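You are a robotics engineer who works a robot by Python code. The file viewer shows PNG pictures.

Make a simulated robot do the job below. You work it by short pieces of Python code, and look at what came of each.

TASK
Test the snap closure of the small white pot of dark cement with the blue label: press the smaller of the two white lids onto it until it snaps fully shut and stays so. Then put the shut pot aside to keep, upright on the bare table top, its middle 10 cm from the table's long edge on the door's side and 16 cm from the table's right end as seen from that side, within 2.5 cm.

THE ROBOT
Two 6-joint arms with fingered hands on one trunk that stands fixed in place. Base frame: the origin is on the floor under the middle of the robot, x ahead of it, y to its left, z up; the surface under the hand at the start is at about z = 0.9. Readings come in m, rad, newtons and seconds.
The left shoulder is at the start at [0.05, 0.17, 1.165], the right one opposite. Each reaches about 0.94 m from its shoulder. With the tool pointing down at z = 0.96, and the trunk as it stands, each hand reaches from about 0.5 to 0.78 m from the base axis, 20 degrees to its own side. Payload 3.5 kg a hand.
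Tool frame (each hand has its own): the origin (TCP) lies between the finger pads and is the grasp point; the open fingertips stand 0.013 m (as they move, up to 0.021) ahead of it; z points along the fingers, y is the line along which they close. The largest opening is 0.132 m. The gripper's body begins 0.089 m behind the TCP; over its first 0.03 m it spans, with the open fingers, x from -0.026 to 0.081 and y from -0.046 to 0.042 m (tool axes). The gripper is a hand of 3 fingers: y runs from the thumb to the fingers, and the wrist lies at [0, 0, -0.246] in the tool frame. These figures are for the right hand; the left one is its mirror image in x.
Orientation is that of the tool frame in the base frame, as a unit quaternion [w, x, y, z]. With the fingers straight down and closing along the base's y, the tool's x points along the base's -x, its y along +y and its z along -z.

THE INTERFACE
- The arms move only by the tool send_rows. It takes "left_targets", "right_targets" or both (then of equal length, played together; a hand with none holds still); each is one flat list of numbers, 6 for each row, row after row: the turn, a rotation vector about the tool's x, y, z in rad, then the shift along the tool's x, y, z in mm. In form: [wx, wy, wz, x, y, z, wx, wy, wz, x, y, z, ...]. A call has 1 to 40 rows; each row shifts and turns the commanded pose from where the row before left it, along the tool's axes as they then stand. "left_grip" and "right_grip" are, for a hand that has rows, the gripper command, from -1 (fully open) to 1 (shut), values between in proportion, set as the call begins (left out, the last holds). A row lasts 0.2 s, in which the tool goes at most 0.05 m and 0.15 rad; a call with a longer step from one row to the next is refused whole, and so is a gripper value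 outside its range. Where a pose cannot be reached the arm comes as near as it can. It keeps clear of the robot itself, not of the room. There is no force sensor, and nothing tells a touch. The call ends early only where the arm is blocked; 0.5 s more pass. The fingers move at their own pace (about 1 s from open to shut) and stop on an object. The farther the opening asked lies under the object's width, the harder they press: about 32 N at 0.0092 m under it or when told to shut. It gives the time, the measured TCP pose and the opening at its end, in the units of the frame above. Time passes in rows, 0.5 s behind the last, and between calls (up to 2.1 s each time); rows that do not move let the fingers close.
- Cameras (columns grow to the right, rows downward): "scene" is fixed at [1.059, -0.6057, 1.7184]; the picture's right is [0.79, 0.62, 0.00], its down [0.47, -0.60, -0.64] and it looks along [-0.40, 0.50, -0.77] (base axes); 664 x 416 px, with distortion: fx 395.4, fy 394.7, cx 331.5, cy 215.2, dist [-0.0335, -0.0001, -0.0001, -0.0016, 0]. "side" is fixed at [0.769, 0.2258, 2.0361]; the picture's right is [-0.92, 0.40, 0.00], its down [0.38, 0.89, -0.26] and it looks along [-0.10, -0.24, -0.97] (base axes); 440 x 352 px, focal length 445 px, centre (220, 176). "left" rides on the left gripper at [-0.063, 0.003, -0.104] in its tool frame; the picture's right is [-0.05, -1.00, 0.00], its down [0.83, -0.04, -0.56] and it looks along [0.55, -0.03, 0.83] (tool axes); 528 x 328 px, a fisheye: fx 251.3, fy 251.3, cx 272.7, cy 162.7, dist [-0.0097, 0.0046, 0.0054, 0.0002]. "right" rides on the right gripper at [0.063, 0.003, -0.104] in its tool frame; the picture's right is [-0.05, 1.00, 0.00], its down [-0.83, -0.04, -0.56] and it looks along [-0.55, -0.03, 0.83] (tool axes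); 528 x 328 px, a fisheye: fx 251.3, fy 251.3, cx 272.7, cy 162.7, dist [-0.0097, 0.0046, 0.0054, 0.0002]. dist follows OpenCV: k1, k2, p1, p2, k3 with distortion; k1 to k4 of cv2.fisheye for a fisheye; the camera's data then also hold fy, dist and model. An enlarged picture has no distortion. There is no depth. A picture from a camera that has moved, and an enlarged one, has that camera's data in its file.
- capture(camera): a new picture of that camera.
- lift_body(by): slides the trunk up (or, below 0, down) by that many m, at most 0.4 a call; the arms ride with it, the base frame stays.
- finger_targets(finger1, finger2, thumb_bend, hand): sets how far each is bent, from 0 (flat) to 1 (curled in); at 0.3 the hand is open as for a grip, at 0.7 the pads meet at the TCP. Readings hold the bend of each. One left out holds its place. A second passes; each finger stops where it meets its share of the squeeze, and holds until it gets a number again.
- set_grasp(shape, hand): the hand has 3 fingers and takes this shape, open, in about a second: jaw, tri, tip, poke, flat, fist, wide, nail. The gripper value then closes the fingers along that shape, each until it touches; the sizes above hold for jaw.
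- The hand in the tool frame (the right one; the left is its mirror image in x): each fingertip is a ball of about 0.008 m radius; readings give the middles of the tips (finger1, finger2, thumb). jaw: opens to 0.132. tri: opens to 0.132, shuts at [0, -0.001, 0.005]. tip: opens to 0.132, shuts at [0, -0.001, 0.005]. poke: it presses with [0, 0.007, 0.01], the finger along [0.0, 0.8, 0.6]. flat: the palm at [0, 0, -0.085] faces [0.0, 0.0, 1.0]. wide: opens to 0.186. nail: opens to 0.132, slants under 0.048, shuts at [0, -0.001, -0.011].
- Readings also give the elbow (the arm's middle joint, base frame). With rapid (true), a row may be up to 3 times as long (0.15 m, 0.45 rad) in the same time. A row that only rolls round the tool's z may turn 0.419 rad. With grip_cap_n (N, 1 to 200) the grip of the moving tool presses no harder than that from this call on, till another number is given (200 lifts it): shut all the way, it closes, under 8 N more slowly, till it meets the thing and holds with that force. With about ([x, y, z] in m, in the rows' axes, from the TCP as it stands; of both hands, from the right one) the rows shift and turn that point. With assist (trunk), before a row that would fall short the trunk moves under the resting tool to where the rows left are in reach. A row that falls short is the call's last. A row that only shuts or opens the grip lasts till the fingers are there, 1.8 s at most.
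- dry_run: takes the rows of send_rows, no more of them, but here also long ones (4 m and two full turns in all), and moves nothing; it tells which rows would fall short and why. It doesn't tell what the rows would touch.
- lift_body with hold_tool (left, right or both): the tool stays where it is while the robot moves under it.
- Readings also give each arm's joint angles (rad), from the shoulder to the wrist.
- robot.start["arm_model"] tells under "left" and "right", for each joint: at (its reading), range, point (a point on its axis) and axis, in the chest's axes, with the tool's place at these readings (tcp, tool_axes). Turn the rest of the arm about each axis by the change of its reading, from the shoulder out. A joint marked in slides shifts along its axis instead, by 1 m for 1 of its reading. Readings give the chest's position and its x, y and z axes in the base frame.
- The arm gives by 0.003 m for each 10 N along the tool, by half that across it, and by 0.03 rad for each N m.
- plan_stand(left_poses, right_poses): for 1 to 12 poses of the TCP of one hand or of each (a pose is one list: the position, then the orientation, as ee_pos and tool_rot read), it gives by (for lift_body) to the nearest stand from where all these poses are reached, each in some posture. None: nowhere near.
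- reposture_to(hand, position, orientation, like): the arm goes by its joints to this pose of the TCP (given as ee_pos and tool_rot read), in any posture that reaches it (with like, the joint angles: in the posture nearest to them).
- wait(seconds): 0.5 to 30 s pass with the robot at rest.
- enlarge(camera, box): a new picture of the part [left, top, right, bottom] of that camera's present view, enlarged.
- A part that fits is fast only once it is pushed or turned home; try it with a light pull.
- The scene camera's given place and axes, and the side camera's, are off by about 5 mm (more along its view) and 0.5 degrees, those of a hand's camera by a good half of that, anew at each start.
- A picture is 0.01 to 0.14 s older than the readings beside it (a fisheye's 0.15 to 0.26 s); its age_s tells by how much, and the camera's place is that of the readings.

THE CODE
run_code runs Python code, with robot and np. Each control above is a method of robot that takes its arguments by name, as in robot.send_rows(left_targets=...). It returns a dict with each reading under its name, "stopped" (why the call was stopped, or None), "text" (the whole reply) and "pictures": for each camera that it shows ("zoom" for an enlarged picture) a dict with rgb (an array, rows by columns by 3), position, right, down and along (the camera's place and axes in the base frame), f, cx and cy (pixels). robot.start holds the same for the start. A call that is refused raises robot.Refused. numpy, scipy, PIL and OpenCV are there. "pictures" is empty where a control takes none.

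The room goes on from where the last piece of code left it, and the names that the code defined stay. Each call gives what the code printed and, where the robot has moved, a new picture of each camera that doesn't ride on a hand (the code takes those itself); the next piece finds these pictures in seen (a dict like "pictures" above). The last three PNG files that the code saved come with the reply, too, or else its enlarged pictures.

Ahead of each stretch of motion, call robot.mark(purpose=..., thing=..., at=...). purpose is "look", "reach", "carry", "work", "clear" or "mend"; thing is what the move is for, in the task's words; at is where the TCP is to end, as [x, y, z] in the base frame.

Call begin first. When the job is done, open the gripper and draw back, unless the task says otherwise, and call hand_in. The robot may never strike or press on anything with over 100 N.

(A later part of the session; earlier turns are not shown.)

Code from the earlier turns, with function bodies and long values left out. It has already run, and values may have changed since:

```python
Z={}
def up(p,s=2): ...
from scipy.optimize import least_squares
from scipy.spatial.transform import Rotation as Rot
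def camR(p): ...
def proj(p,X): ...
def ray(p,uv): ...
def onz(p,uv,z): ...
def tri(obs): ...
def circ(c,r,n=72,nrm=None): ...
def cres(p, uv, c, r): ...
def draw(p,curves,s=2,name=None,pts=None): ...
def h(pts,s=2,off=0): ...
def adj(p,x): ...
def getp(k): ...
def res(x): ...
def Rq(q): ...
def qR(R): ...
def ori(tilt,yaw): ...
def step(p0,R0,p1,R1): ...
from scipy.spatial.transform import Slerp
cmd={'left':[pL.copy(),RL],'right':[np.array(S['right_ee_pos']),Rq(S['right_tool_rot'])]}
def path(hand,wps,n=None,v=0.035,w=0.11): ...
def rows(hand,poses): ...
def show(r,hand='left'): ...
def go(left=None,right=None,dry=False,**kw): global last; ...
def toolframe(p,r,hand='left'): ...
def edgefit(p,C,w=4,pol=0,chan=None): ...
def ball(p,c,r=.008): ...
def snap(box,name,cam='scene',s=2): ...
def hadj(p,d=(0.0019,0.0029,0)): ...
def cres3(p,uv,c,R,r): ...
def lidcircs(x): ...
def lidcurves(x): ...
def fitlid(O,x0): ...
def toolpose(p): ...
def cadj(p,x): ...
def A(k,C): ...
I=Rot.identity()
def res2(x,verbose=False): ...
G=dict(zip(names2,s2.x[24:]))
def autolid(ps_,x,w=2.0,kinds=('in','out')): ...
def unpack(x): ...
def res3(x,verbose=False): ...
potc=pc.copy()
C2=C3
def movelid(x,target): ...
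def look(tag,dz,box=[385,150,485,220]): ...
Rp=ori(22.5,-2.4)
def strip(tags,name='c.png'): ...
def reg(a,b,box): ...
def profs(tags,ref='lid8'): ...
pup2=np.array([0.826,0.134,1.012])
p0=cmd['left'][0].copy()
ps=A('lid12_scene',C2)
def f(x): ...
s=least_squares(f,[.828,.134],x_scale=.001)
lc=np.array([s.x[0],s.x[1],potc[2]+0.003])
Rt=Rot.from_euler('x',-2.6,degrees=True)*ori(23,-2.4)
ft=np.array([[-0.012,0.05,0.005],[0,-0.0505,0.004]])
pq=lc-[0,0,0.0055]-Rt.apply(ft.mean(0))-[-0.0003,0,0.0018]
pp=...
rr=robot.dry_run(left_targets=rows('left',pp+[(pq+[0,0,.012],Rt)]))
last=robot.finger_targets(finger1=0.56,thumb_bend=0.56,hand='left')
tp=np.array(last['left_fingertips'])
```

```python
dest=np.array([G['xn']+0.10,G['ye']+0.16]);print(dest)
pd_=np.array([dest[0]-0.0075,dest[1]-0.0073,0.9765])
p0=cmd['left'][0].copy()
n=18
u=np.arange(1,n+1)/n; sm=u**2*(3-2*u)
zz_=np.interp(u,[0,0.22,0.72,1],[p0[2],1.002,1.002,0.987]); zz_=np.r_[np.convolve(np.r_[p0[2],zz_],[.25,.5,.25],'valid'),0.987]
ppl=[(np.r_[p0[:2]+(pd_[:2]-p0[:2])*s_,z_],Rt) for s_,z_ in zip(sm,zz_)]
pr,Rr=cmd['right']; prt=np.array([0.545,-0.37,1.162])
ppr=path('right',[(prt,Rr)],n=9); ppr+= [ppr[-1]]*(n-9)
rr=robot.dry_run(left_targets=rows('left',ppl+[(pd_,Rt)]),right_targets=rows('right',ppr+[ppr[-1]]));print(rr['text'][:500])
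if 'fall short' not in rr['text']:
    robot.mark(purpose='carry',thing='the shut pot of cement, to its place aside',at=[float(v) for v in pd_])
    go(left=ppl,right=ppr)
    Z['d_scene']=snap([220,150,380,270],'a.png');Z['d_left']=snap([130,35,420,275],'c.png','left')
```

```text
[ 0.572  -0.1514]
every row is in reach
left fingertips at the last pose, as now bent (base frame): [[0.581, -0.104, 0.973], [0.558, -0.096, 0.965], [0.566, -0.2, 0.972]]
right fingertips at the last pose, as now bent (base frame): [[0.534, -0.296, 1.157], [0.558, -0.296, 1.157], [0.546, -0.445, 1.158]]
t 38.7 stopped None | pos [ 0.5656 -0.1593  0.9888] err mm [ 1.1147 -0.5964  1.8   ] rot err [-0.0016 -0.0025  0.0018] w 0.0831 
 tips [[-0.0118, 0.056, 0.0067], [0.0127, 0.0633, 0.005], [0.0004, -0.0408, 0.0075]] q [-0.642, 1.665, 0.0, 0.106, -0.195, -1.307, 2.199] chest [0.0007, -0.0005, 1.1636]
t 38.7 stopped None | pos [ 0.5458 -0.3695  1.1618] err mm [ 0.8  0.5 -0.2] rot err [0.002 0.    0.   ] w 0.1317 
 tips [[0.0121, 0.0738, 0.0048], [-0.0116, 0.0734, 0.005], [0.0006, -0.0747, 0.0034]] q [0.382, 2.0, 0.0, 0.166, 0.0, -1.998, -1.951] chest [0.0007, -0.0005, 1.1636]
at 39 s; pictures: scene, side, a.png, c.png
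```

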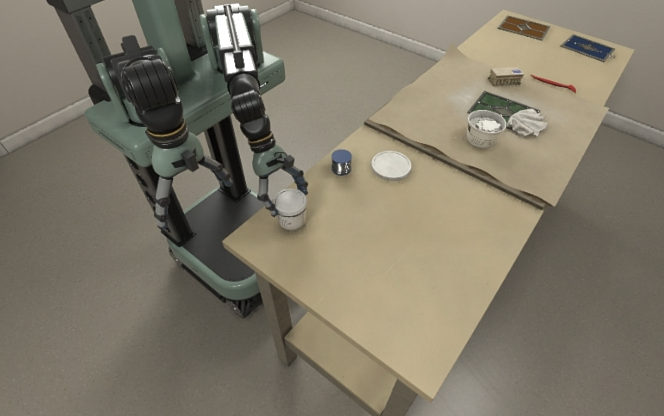

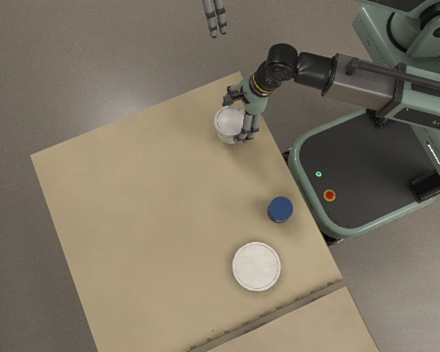

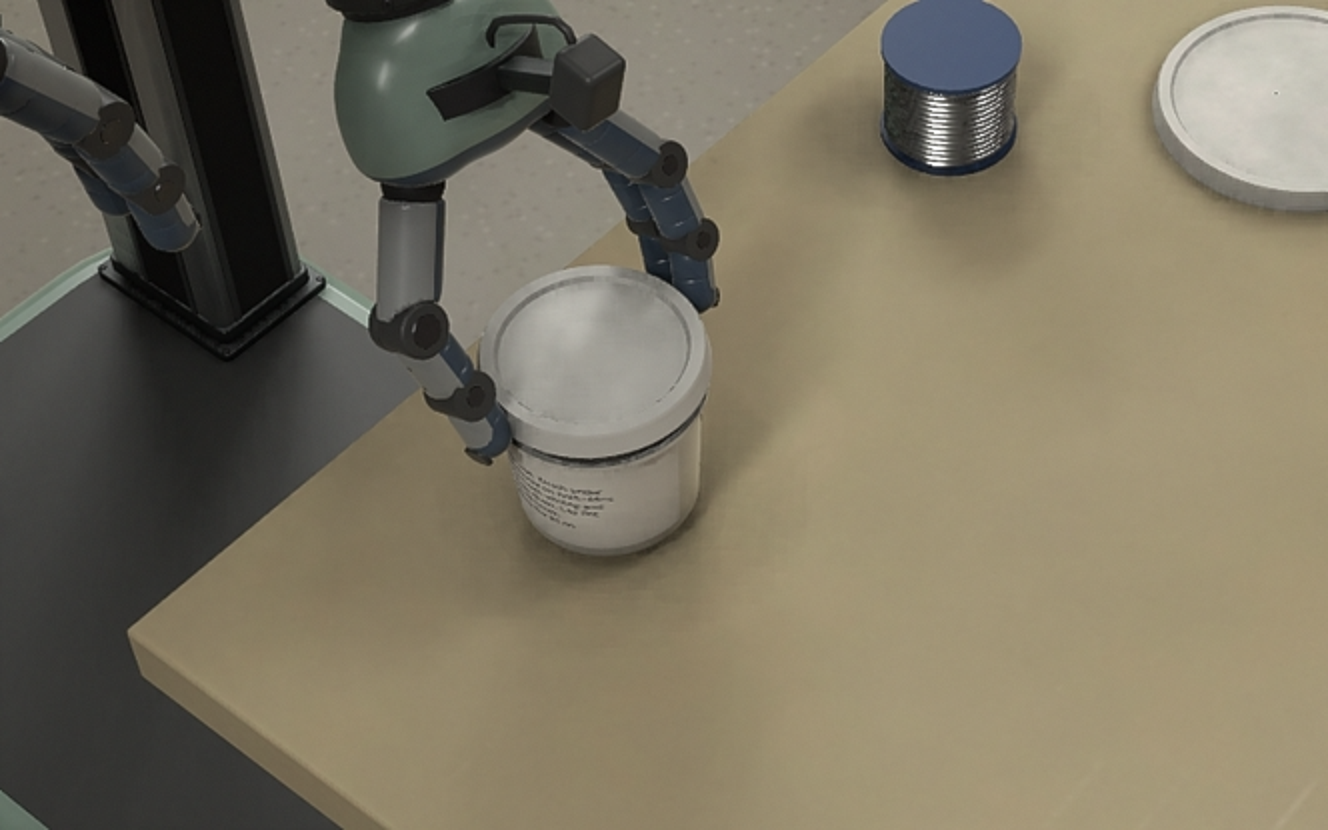

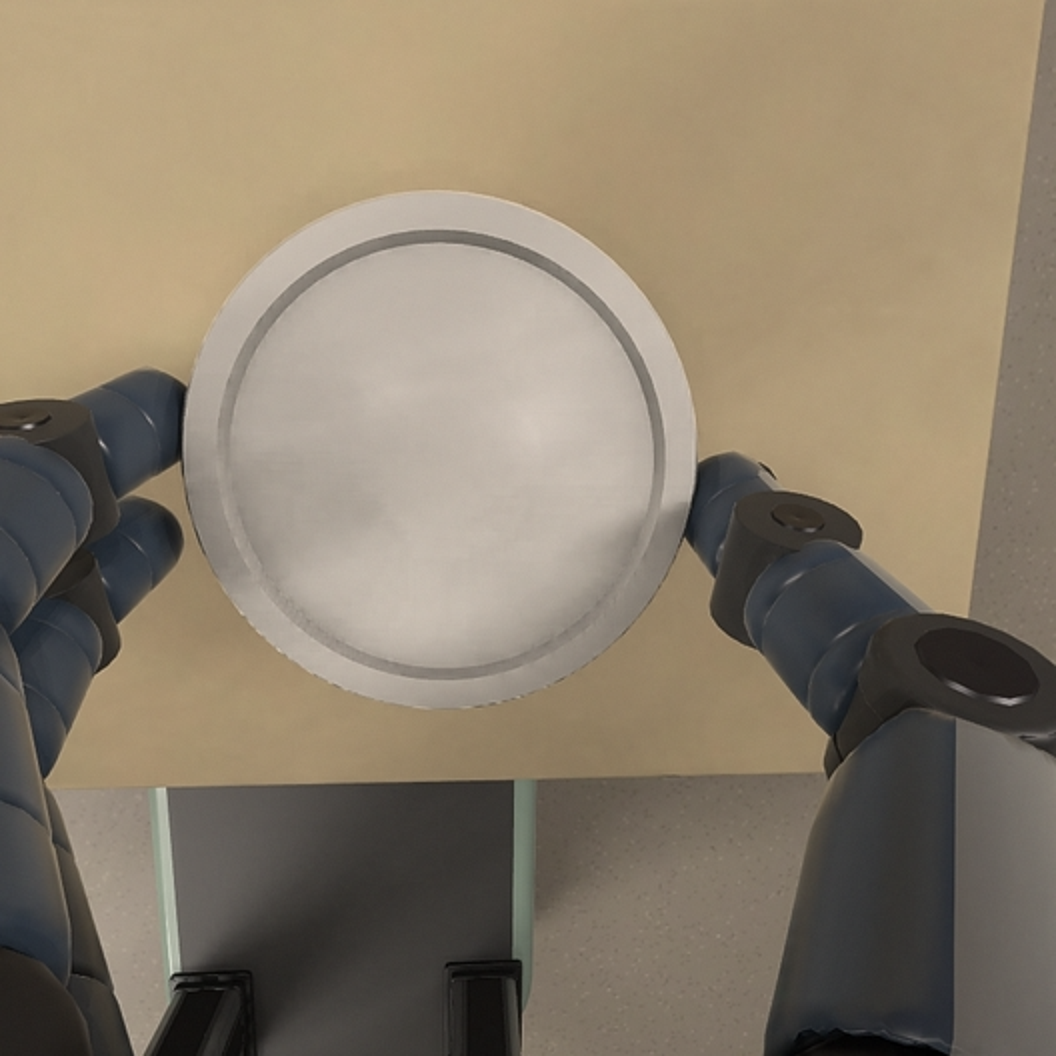

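```python
ph=A('d_left',C2);ps=A('d_scene',C2)
en=onz(ph,h([(70,788),(450,781),(810,774)]),G['tz']);ee=onz(ph,h([(1043,10),(1005,320),(970,605)]),G['tz'])
print('near',en,'end',ee,'corner scene',onz(ps,h([(128,630)]),G['tz']))
O=[(ph,'in',h([(219,450),(665,455),(440,229),(440,680)])),(ph,'out',h([(184,450),(696,455),(440,190),(440,708)])),(ps,'out',h([(595,265),(706,345),(595,433)])),(ps,'bot',h([(598,458)]))]
xd=fitlid(O,[*dest,0.99,0,0])
tgt2=np.array([en[:,0].mean()+0.10,ee[:,1].mean()+0.16]);print('target',tgt2,'lid',xd[:3],'height over rest',xd[2]-lc[2])
corr=np.clip(tgt2-xd[:2],-.006,.006)
pd2=np.r_[cmd['left'][0][:2]+corr,0.9752]
robot.mark(purpose='carry',thing='the shut pot of cement, to its place aside',at=[float(v) for v in pd2])
p0=cmd['left'][0].copy()
go(left=[(np.r_[p0[:2]+corr*a,p0[2]+(pd2[2]-p0[2])*b],Rt) for a,b in [(0.6,0.3),(1,0.62),(1,0.87),(1,1)]])
Z['e_scene']=snap([220,150,380,270],'a.png')
```

```text
near [[ 0.4717 -0.0344  0.8995]
 [ 0.4708 -0.1476  0.8995]
 [ 0.47   -0.2628  0.8995]] end [[ 0.6905 -0.3089  0.8995]
 [ 0.6104 -0.3092  0.8995]
 [ 0.5254 -0.3095  0.8995]] corner scene [[ 0.4713 -0.3098  0.8995]]
[ 0.5723 -0.1509  0.9902  0.0607 -0.0311] tilt deg [ 3.4795 -1.7808] [-0.3  0.5 -0.3 -1.1 -0.3 -0.1 -1.  -1.2  1.8  0.3  0.4 -1.9]
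target [ 0.5708 -0.1492] lid [ 0.5723 -0.1509  0.9902] height over rest 0.009414491597705021
t 40.1 stopped None | pos [ 0.5625 -0.1561  0.9786] err mm [-0.5522  0.8684  3.4   ] rot err [-0.0037 -0.0064  0.0015] w 0.0834 
 tips [[-0.0122, 0.0568, 0.0055], [0.0127, 0.0633, 0.005], [0.0004, -0.0408, 0.0075]] q [-0.642, 1.648, 0.0, 0.101, -0.197, -1.285, 2.204] chest [0.0004, -0.0003, 1.1637]
at 40 s; pictures: scene, side, a.png
```

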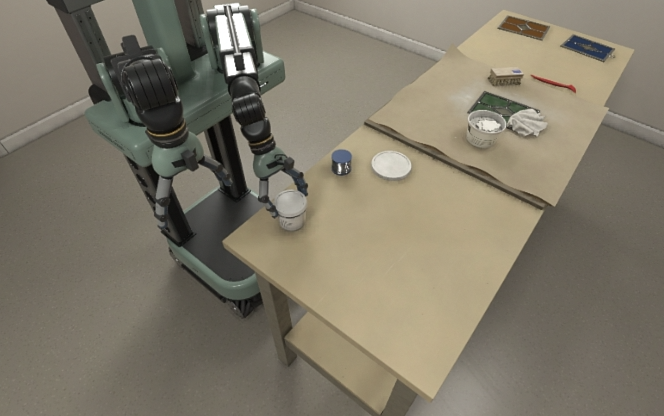

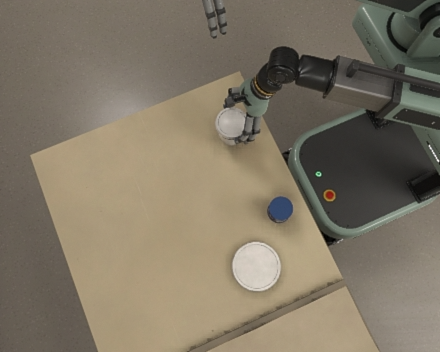

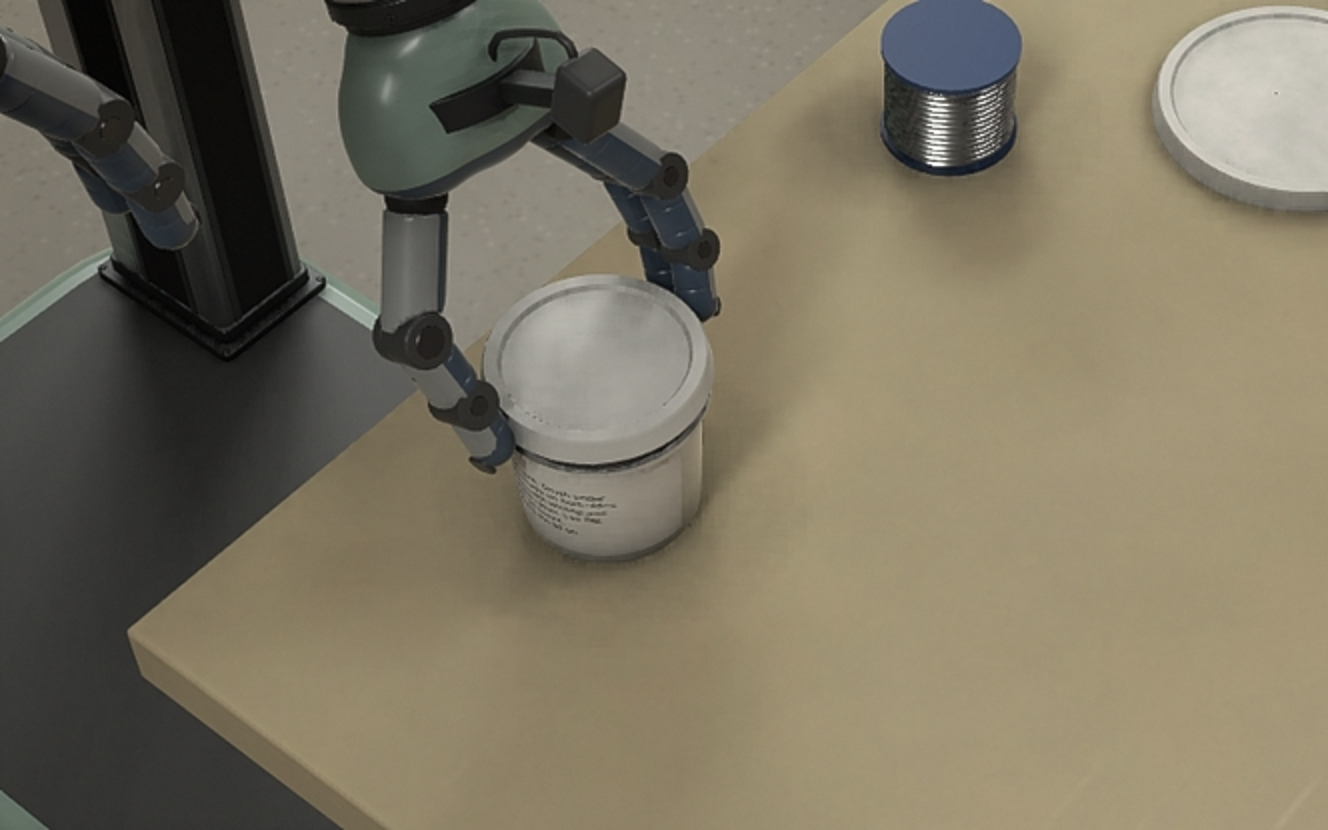

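```python
pe=np.array([0.585,0.0,1.13]);Re=ori(12,-2.4)
pp=[(pd2,Rt)]*3+path('left',[(pd2+[0,0,0.04],Rt),(pd2+[0.002,0.025,0.085],Slerp([0,1],Rot.concatenate([Rt,Re]))(0.3)),(pe,Re)])
rr=robot.dry_run(left_targets=rows('left',pp));print(rr['text'][:300])
if 'fall short' not in rr['text']:
    robot.mark(purpose='clear',thing='the shut pot of cement',at=[float(v) for v in pe])
    go(left=pp,left_grip=-1,grip_cap_n=200)
    Z['f_scene']=snap([241,178,341,241],'a.png');Z['f_side']=snap([185,60,285,160],'b.png','side')
    Hf=robot.capture(camera='left')['pictures']['left'];up(Hf).save('c.png')
```

```text
every row is in reach
left fingertips at the last pose, as now bent (base frame): [[0.6, 0.056, 1.128], [0.577, 0.063, 1.124], [0.585, -0.042, 1.123]]
t 43.9 stopped None | pos [ 0.5842 -0.0017  1.1326] err mm [-0.8 -1.7  2.6] rot err [-0.0018 -0.003   0.0015] w 0.1317 
 tips [[-0.0119, 0.0743, 0.0055], [0.0124, 0.0744, 0.0048], [-0.0001, -0.0751, 0.0048]] q [-0.337, 1.958, 0.0, 0.131, -0.061, -1.752, 1.85] chest [0.0005, -0.0002, 1.1636]
at 44 s; pictures: scene, side, a.png, b.png, c.png
```

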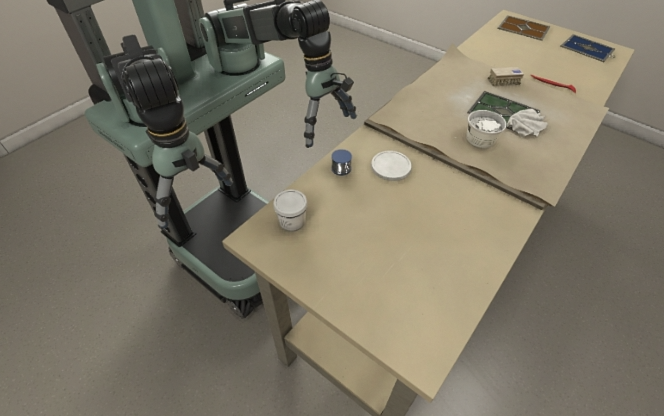

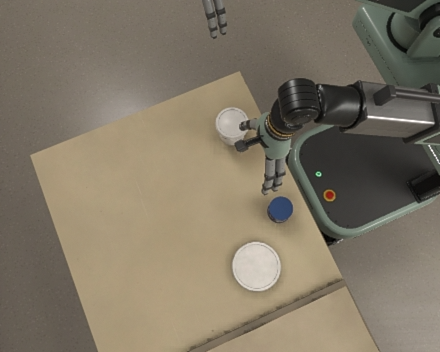

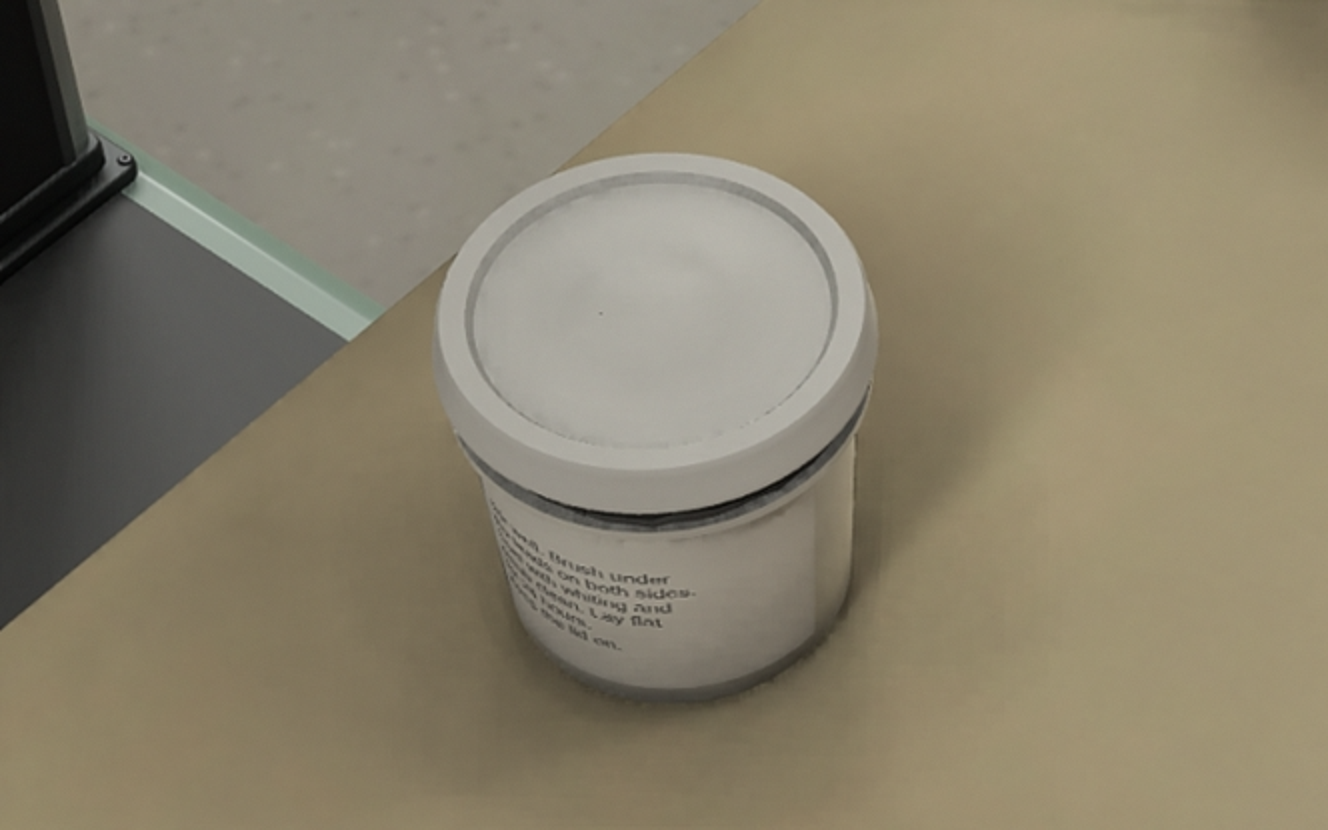

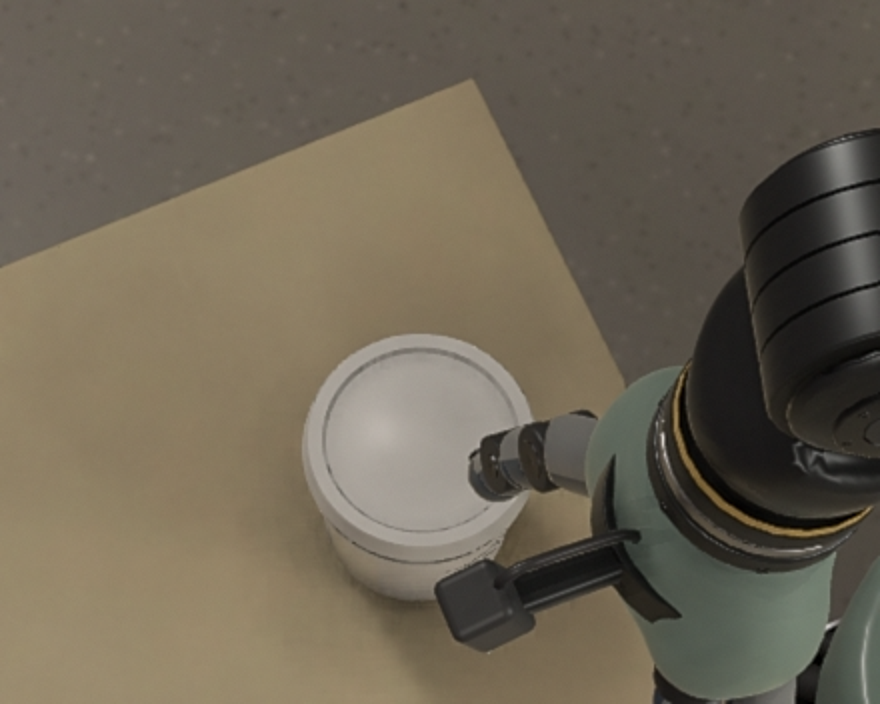

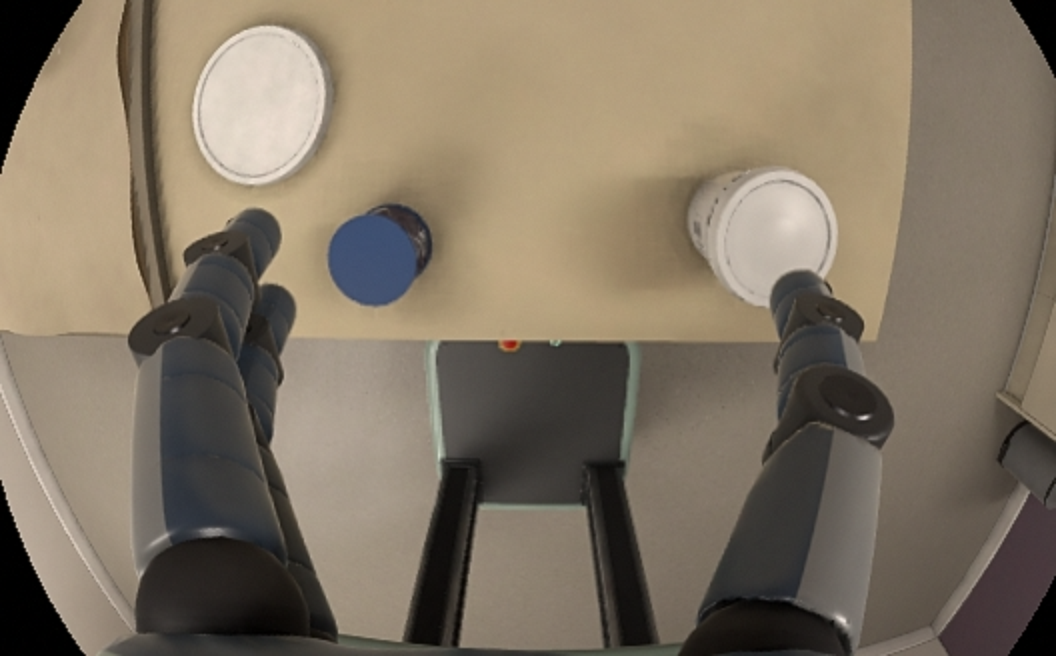

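```python
ps=A('f_scene',C2);pd=A('f_side',C2)
O=[(ps,'in',h([(464,310),(838,305),(655,172),(645,448)])),(ps,'out',h([(438,312),(865,305),(655,153),(645,470)])),(ps,'bot',h([(650,514),(433,350),(878,335)])),
   (pd,'in',h([(322,440),(420,348),(420,531)])),(pd,'out',h([(308,440),(420,334),(420,546)]))]
xf_=fitlid(O,[*dest,0.981,0,0])
cor=onz(pd,h([(473,79)]),G['tz'])[0];print('corner',cor,'from long edge, from right end',xf_[:2]-cor[:2],'height',xf_[2]-G['tz'],'lid top over rim',xf_[2]-potc[2])
```

```text
[ 0.5701 -0.1487  0.9816  0.0053 -0.0049] tilt deg [ 0.3063 -0.2786] [-0.8  0.2 -0.   0.7 -0.4  0.  -0.1  0.1 -0.3 -0.3  0.5 -0.9  1.6  0.4
 -0.8  0.7 -0.9]
corner [ 0.4729 -0.3101  0.8995] from long edge, from right end [0.0971 0.1615] height 0.08217360384543904 lid top over rim 0.00379501983345798
at 44 s; pictures: none, as the robot has not moved
```

Request:
hand_in()

```text
Handed in.
```

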